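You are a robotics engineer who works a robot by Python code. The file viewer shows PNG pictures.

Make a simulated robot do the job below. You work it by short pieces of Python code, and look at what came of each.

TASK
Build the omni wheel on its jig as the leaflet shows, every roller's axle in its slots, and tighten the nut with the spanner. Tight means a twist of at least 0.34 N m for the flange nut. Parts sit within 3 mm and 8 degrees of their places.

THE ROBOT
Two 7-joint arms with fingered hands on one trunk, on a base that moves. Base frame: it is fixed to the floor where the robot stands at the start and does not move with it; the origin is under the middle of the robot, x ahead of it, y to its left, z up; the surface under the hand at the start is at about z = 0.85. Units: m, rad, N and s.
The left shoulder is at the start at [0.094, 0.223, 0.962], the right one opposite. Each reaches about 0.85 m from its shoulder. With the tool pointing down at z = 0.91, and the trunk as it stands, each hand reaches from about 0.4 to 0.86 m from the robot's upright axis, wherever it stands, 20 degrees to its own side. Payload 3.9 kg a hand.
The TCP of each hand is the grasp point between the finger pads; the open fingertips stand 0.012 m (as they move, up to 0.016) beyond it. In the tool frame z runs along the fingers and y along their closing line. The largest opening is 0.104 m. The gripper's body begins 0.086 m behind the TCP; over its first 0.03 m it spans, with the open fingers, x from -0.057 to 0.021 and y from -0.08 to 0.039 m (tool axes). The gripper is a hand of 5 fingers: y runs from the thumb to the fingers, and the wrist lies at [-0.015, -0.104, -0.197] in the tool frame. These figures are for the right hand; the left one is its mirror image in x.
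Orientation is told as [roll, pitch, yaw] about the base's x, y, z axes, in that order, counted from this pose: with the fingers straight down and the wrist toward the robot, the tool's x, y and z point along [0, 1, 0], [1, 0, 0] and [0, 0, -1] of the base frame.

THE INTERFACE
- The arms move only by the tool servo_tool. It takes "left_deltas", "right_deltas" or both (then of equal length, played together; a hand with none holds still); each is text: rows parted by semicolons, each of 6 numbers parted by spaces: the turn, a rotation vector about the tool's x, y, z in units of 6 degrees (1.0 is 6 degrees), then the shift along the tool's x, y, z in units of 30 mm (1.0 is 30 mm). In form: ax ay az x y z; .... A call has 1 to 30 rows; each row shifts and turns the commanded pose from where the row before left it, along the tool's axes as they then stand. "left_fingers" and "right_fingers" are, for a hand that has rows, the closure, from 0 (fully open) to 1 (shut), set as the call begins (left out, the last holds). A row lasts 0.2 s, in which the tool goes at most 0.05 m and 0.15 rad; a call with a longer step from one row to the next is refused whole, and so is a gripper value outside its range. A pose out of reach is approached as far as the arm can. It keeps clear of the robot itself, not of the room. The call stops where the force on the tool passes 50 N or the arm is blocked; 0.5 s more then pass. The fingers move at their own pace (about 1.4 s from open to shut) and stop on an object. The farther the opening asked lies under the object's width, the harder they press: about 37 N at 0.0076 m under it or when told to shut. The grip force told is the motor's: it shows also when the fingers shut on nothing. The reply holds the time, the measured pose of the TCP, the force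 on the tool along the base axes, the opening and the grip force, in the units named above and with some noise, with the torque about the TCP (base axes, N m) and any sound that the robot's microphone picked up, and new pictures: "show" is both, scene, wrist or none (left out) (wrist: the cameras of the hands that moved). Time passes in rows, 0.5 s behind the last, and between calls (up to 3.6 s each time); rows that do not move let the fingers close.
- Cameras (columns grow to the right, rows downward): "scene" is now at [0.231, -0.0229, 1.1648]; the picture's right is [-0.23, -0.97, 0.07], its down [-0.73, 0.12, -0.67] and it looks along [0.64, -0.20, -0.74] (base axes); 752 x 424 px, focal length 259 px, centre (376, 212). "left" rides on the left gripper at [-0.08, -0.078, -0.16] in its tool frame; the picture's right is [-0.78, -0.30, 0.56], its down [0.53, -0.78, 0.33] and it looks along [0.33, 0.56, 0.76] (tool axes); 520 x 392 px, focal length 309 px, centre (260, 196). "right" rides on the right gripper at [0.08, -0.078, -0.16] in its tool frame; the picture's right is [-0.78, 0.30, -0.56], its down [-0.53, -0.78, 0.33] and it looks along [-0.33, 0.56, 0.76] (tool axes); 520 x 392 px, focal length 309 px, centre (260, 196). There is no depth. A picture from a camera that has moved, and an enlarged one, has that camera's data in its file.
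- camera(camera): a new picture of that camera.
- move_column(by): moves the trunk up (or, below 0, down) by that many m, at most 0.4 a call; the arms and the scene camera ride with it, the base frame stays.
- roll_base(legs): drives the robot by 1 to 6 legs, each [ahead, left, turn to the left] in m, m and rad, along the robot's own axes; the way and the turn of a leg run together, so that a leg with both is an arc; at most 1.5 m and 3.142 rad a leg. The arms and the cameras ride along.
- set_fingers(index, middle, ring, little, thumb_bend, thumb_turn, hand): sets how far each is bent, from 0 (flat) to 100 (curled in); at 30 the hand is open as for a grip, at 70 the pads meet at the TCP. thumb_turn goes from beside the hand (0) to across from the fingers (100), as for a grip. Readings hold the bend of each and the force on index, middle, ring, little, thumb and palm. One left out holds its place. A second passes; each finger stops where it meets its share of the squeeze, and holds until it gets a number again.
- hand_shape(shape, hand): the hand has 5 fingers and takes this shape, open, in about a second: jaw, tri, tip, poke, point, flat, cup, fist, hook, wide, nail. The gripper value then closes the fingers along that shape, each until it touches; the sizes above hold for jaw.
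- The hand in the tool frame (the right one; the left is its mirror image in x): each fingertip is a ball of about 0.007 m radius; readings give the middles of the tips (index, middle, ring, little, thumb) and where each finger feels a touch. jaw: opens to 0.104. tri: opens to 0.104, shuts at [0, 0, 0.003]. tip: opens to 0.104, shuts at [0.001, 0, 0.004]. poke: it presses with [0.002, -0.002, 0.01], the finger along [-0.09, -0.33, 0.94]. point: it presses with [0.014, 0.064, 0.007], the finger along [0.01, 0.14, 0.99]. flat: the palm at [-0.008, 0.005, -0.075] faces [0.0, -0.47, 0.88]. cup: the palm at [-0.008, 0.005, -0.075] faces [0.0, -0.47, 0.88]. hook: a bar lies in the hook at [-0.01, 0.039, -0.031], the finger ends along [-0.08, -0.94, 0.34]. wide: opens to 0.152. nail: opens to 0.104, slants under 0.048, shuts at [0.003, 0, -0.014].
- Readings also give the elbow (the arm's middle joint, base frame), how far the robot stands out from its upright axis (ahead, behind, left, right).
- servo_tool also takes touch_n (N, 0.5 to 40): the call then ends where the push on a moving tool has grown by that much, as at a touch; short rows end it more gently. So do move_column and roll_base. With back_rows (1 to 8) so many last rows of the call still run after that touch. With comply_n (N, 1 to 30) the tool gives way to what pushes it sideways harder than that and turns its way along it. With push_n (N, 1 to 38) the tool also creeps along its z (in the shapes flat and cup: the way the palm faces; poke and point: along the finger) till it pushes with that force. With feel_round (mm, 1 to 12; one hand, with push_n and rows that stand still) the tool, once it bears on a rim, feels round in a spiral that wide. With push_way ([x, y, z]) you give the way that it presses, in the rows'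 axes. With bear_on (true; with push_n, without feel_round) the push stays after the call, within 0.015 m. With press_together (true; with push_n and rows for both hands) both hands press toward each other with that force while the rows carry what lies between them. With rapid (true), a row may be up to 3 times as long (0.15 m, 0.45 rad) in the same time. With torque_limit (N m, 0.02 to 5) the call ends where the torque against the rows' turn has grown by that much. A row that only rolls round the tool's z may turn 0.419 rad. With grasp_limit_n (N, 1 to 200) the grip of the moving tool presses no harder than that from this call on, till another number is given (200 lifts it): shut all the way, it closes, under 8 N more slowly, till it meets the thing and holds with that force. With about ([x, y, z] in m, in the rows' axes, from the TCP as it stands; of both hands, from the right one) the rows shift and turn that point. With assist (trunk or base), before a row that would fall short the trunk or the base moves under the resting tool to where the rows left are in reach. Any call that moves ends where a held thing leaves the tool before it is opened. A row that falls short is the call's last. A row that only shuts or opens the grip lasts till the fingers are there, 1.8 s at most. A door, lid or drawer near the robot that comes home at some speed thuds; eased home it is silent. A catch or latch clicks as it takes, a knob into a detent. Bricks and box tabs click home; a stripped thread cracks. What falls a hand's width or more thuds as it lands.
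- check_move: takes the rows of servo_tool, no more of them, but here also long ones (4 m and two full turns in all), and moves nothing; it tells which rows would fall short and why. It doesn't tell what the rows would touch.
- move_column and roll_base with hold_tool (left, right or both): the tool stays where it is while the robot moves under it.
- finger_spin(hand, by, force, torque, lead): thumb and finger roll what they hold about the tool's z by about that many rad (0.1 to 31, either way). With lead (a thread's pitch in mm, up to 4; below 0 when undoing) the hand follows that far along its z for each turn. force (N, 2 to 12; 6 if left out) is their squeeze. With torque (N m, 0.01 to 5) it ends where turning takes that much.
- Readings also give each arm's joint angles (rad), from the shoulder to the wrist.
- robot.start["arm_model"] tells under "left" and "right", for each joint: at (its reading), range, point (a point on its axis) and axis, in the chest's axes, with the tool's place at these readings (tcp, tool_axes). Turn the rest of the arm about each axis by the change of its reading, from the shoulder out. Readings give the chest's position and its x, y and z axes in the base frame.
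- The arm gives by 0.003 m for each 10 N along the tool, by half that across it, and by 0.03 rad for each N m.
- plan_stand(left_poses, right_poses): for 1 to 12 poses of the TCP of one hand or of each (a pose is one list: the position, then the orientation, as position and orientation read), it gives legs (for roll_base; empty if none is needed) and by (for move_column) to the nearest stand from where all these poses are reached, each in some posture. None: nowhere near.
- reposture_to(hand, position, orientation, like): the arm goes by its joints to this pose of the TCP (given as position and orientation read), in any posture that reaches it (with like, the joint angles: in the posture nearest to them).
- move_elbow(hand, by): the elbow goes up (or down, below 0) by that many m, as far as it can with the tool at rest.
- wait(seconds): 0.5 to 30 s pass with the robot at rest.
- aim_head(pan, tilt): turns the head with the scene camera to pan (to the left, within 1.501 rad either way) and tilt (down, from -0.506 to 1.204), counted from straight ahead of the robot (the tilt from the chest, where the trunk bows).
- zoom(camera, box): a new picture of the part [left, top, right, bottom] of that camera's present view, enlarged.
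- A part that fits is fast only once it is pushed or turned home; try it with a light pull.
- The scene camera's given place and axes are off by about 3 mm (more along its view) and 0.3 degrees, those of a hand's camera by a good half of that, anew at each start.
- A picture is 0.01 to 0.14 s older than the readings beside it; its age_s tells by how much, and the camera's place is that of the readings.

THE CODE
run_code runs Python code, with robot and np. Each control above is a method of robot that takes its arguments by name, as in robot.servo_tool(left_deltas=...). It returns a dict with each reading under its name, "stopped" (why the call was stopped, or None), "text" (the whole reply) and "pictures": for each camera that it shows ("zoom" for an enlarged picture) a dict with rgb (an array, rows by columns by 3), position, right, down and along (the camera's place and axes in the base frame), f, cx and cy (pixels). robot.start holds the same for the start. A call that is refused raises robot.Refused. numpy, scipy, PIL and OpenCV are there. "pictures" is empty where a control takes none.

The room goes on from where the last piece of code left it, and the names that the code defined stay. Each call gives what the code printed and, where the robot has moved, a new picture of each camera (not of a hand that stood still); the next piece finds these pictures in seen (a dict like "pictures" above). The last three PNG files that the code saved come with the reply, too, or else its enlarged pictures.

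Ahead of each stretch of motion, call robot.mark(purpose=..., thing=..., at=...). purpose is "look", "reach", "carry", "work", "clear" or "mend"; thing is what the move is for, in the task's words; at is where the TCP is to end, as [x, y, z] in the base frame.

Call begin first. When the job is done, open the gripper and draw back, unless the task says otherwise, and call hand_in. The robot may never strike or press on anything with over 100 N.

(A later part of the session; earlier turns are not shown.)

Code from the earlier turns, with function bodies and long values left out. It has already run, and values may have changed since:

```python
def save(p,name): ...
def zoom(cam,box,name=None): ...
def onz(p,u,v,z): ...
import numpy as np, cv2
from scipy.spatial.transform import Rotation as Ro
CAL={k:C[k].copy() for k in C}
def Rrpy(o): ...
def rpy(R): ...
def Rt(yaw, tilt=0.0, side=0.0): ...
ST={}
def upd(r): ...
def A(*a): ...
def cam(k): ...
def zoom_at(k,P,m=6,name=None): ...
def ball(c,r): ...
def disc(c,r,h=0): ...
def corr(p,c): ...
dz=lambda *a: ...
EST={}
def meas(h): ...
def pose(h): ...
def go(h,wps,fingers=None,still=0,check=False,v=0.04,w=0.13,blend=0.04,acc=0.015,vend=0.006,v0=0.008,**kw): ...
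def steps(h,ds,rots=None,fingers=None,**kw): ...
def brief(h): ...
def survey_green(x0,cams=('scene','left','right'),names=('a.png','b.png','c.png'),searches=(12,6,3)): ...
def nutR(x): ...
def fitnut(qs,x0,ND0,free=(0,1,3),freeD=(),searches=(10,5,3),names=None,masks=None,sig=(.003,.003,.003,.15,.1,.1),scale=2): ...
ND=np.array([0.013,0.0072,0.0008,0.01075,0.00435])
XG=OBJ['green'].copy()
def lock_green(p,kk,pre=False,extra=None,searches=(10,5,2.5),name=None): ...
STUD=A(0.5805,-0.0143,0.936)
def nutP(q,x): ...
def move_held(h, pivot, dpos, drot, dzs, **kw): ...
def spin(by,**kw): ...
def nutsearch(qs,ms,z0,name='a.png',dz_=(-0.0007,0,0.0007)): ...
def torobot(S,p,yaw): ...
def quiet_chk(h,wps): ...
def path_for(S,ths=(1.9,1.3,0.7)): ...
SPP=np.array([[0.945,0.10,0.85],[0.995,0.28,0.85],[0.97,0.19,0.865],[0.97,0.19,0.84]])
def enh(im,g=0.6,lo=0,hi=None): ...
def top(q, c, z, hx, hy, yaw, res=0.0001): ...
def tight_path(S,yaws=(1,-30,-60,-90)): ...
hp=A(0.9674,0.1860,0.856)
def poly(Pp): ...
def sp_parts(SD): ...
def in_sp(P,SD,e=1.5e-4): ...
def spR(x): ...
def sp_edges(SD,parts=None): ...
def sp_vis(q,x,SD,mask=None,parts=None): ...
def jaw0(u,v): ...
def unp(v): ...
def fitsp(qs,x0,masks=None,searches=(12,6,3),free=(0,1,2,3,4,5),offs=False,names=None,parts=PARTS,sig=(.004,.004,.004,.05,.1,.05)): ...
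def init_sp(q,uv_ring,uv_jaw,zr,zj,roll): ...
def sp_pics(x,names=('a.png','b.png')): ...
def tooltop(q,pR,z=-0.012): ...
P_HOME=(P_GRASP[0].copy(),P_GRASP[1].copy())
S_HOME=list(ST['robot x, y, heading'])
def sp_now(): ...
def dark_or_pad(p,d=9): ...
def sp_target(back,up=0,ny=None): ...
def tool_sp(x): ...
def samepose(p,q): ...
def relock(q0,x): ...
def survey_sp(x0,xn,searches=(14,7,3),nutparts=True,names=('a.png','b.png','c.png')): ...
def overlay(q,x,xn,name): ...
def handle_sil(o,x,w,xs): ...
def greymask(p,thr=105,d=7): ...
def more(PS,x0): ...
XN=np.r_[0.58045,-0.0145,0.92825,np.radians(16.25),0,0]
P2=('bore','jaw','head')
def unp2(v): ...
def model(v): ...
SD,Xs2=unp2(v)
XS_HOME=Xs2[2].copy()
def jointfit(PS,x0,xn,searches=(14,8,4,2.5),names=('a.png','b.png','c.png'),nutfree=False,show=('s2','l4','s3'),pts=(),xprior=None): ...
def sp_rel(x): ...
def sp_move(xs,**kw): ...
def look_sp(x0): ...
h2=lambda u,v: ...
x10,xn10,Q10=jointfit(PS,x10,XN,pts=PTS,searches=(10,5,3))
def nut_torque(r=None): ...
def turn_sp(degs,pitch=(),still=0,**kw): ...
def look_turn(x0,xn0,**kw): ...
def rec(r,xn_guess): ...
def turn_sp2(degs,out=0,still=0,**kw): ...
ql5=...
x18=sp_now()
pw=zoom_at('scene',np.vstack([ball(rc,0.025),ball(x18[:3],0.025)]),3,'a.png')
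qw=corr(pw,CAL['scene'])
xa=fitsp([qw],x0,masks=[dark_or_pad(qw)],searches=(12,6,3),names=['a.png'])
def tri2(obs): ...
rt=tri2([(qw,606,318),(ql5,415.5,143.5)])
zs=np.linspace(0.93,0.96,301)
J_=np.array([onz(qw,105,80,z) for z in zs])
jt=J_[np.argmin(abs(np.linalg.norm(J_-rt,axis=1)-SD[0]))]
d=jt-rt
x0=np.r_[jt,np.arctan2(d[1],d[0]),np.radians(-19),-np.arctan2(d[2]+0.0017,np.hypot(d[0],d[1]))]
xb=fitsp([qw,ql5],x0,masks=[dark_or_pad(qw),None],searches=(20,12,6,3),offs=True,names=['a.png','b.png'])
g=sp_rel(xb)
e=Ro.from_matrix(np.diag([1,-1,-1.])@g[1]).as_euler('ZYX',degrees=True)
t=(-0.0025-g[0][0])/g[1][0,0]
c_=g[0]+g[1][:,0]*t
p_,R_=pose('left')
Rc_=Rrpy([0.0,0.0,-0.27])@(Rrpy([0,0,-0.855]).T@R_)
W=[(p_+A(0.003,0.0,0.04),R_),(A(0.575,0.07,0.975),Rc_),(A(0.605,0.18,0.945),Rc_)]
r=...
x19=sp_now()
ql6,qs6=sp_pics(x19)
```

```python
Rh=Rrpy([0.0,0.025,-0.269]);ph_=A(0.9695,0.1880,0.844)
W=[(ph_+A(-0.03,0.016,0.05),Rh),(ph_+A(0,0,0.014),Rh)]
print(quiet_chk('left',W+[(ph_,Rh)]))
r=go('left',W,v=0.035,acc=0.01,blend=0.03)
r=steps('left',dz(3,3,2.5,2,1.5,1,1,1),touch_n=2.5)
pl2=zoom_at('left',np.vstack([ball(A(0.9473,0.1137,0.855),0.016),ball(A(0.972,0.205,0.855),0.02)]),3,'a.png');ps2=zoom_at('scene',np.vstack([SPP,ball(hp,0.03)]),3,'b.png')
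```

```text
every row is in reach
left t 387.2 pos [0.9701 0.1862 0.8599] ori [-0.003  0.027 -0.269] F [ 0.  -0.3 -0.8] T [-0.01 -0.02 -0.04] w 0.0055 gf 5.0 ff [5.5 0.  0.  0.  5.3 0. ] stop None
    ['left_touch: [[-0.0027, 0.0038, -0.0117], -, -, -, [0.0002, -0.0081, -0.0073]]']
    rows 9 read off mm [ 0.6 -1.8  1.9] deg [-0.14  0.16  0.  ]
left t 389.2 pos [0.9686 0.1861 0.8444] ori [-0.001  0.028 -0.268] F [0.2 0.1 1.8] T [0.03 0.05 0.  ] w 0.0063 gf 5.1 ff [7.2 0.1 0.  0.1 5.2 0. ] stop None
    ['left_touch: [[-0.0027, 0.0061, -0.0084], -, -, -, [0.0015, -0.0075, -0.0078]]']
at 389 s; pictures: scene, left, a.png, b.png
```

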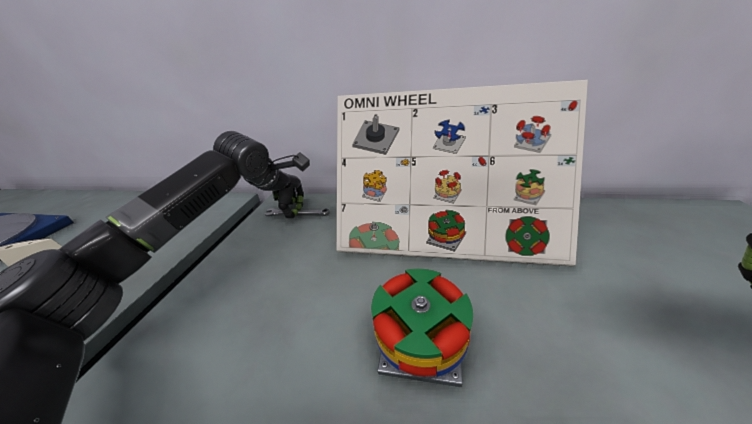

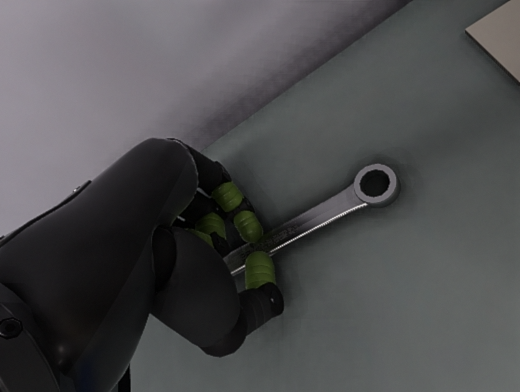

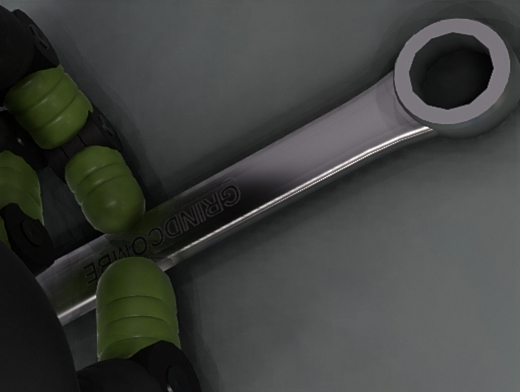

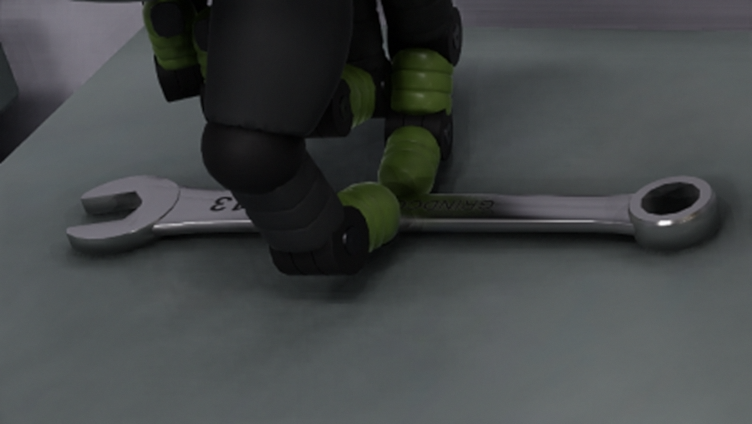

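```python
robot.mark(purpose='clear',thing='spanner',at=[0.72,0.27,1.0])
r=steps('left',dz(0,-0.3,-0.4,-2,-6,-12,-16),fingers=0.72)
p_,R_=pose('left')
if ST['left_gripper_width']>0.02 and max(ST['left_finger forces'])<1:
    r=go('left',[(p_+A(-0.05,0.025,0.06),Rt(-0.3)),(A(0.72,0.27,1.0),Rt(-0.6))],fingers=0.0,v=0.045,v0=0.02)
ps2=zoom_at('scene',SPP,3,'a.png')
pg=zoom_at('scene',np.vstack([disc(XG[:3],0.065),disc(XG[:3]-A(0,0,0.075),0.06)]),3,'b.png')
pr_=cam('right');pl_=cam('left');save(pl_,'c.png')
```

```text
left t 392.4 pos [0.9702 0.1884 0.8801] ori [-0.001  0.028 -0.268] F [ 0.2 -0.4 -0.2] T [0.01 0.   0.01] w 0.0291 gf 0.1 ff [0. 0. 0. 0. 0. 0.] stop None
left t 394.9 pos [0.7213 0.2712 0.9999] ori [ 0.003 -0.006 -0.598] F [0.5 0.4 0.5] T [-0.04  0.    0.  ] w 0.1037 gf 0.0 ff [0.1 0.  0.1 0.  0.1 0.1] stop None
    rows 10 read off mm [ 1.3  1.2 -0.1] deg [-0.05 -0.38  0.12]
at 395 s; pictures: scene, left, a.png, b.png, c.png
```

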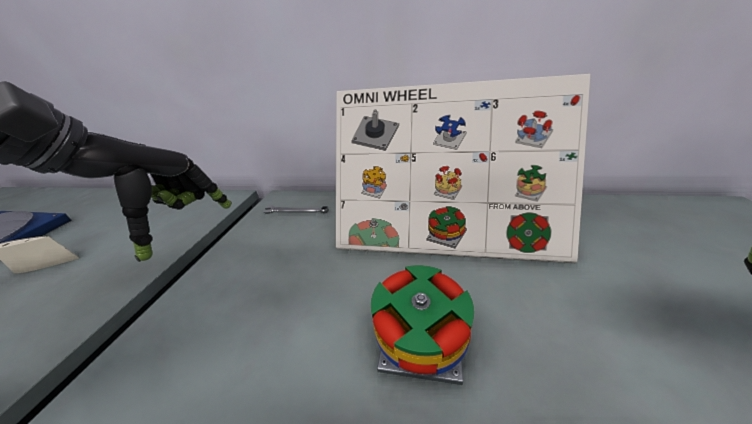

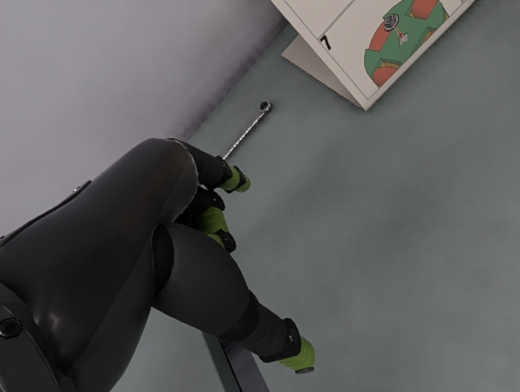

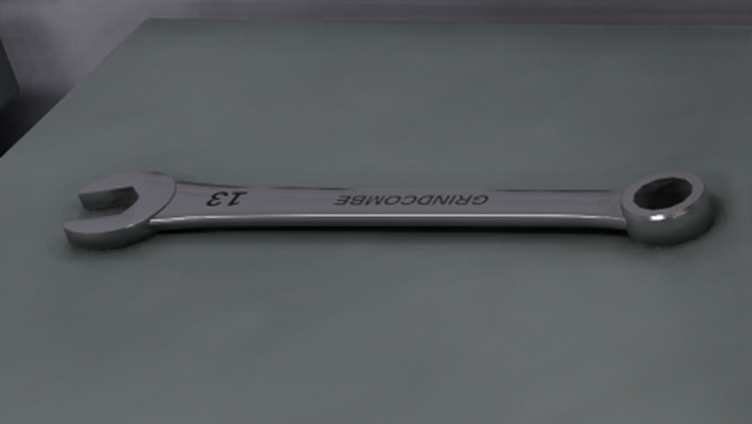

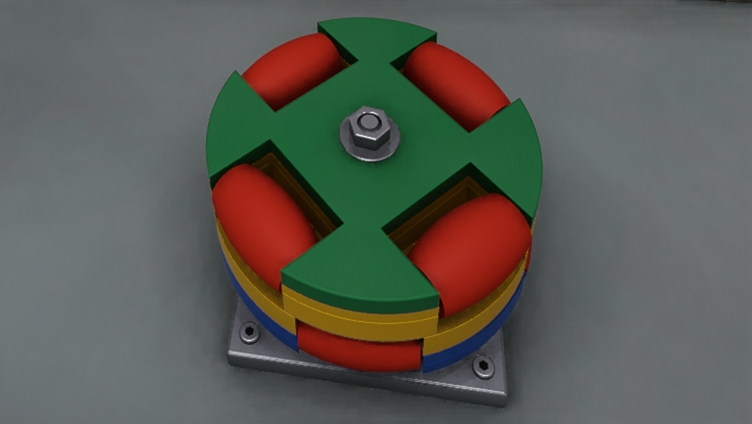

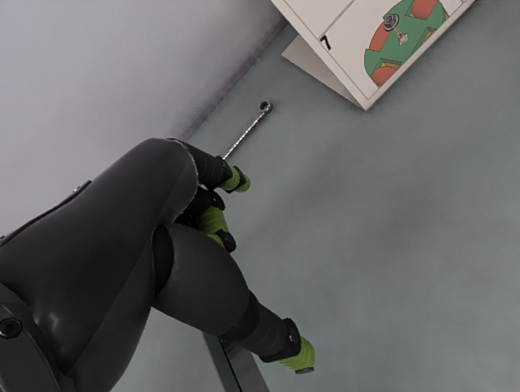

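```python
qsp=corr(ps2,CAL['scene'])
x0=init_sp(qsp,(664,190),(128,198),0.8546,0.8529,0.0)
xe=fitsp([qsp],x0,free=(0,1,3),searches=(10,6,3),parts=P2);print('spanner moved mm',((xe[:2]-XS_HOME[:2])*1000).round(1),'deg',np.degrees(xe[3]-XS_HOME[3]).round(1))
xgf,qs=survey_green(XG.copy(),cams=('scene',),names=('a.png',),searches=(8,4,3))
pg2=zoom_at('scene',disc(XG[:3],0.062),3);qg=lock_green(pg2,'scene',searches=(12,5,2.5))
pn=samepose(zoom_at('scene',ball(STUD-A(0,0,0.004),0.02),3),qg)
xnf,_=fitnut([pn],np.r_[XN[:3],np.radians(-29),0,0],ND,free=(1,2,3),searches=(14,8,4),names=['b.png']);print('nut',xnf[:3],np.degrees(xnf[3]))
sc=corr(cam('scene'),CAL['scene']);print('leaflet corners',onz(sc,335,249,0.8502),onz(sc,577,262,0.8502))
zoom('scene',[325,70,600,270],'c.png')
print(ST['left_gripper_width'],ST['right_gripper_width'],ST['left_position'],ST['right_position'])
```

```text
fit [(79, 79, 0.15)]
spanner moved mm [ 4.6 -3.8] deg -3.1
  lock scene n 38 med 0.27 plate seen off by mm [-0.41 -0.05  0.14]
fit [(214, 230, 0.28)]
  scene  dx 0.30 dy -0.09  z 0.9269  yaw -1.03  tilt -0.02 -0.11
fit [(214, 230, 0.28)]
  all    dx 0.30 dy -0.09  z 0.9269  yaw -1.03  tilt -0.02 -0.11
  lock scene n 202 plate seen off mm [-0.24 -0.15  0.  ]
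fit [(96, 99, 0.48)]
nut [ 0.5805 -0.0144  0.9282] -29.560035569032063
leaflet corners [0.7957 0.0927 0.8502] [ 0.6507 -0.3095  0.8502]
0.1037 0.0611 [0.7213, 0.2712, 0.9999] [0.4514, -0.3136, 0.9898]
at 395 s; pictures: a.png, b.png, c.png
```

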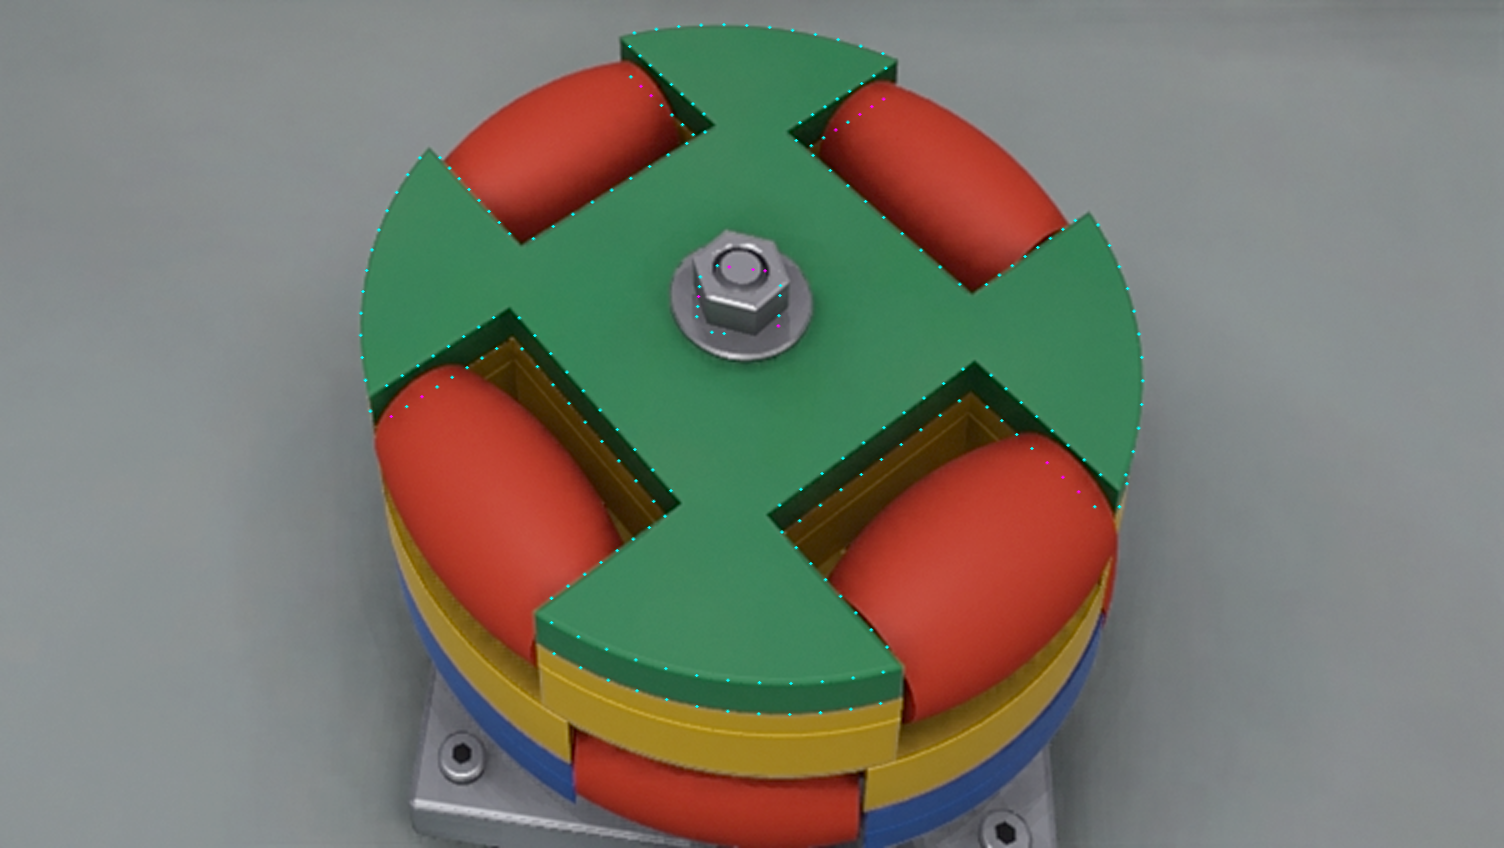

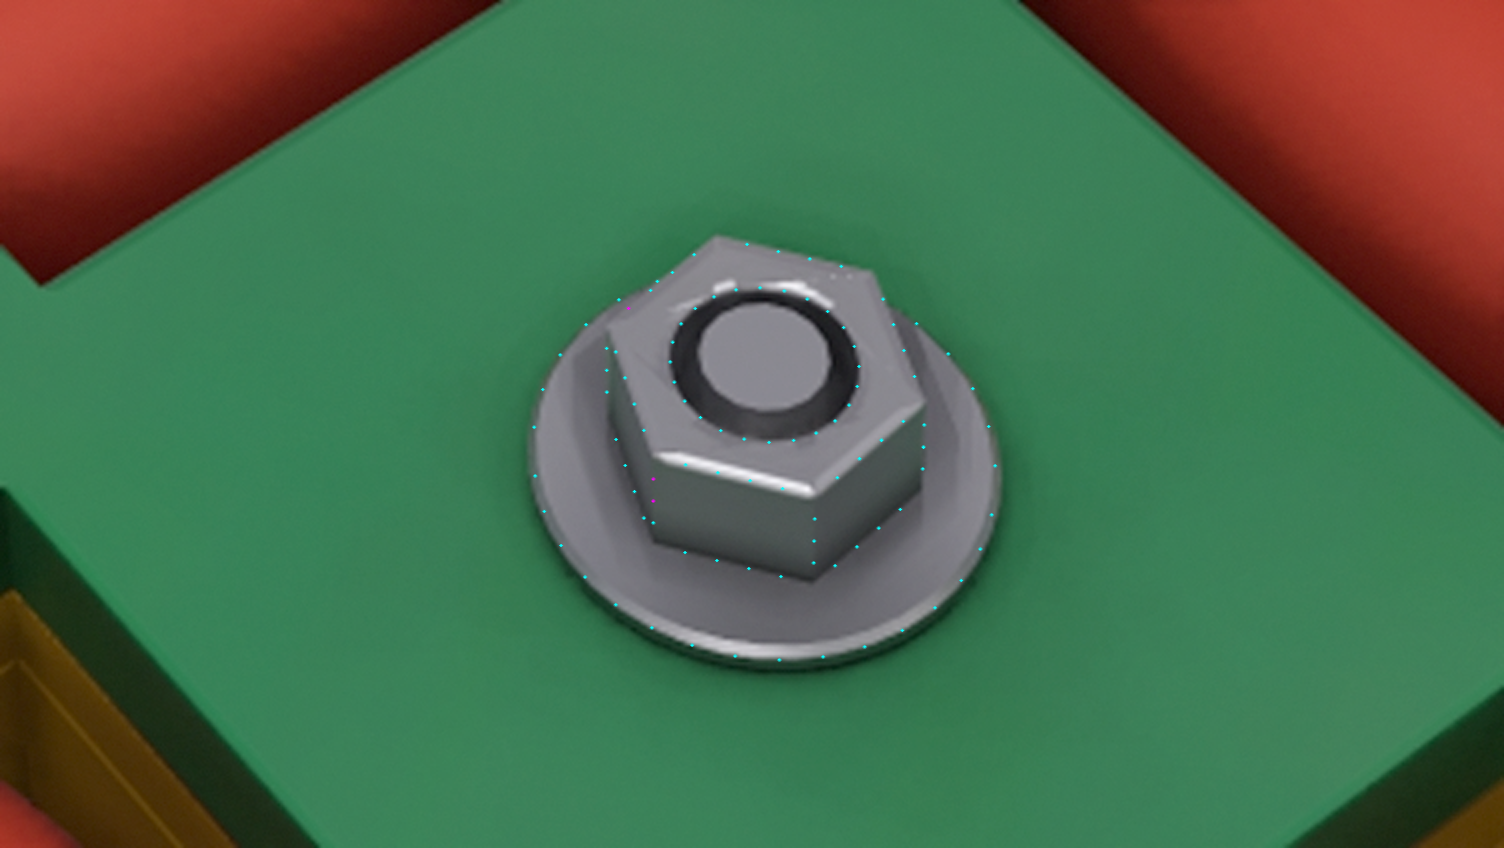

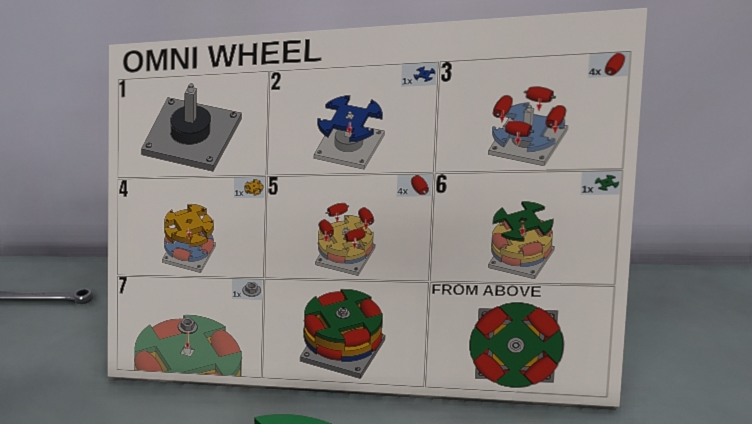

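Request:
hand_in()

```text
Handed in.
```

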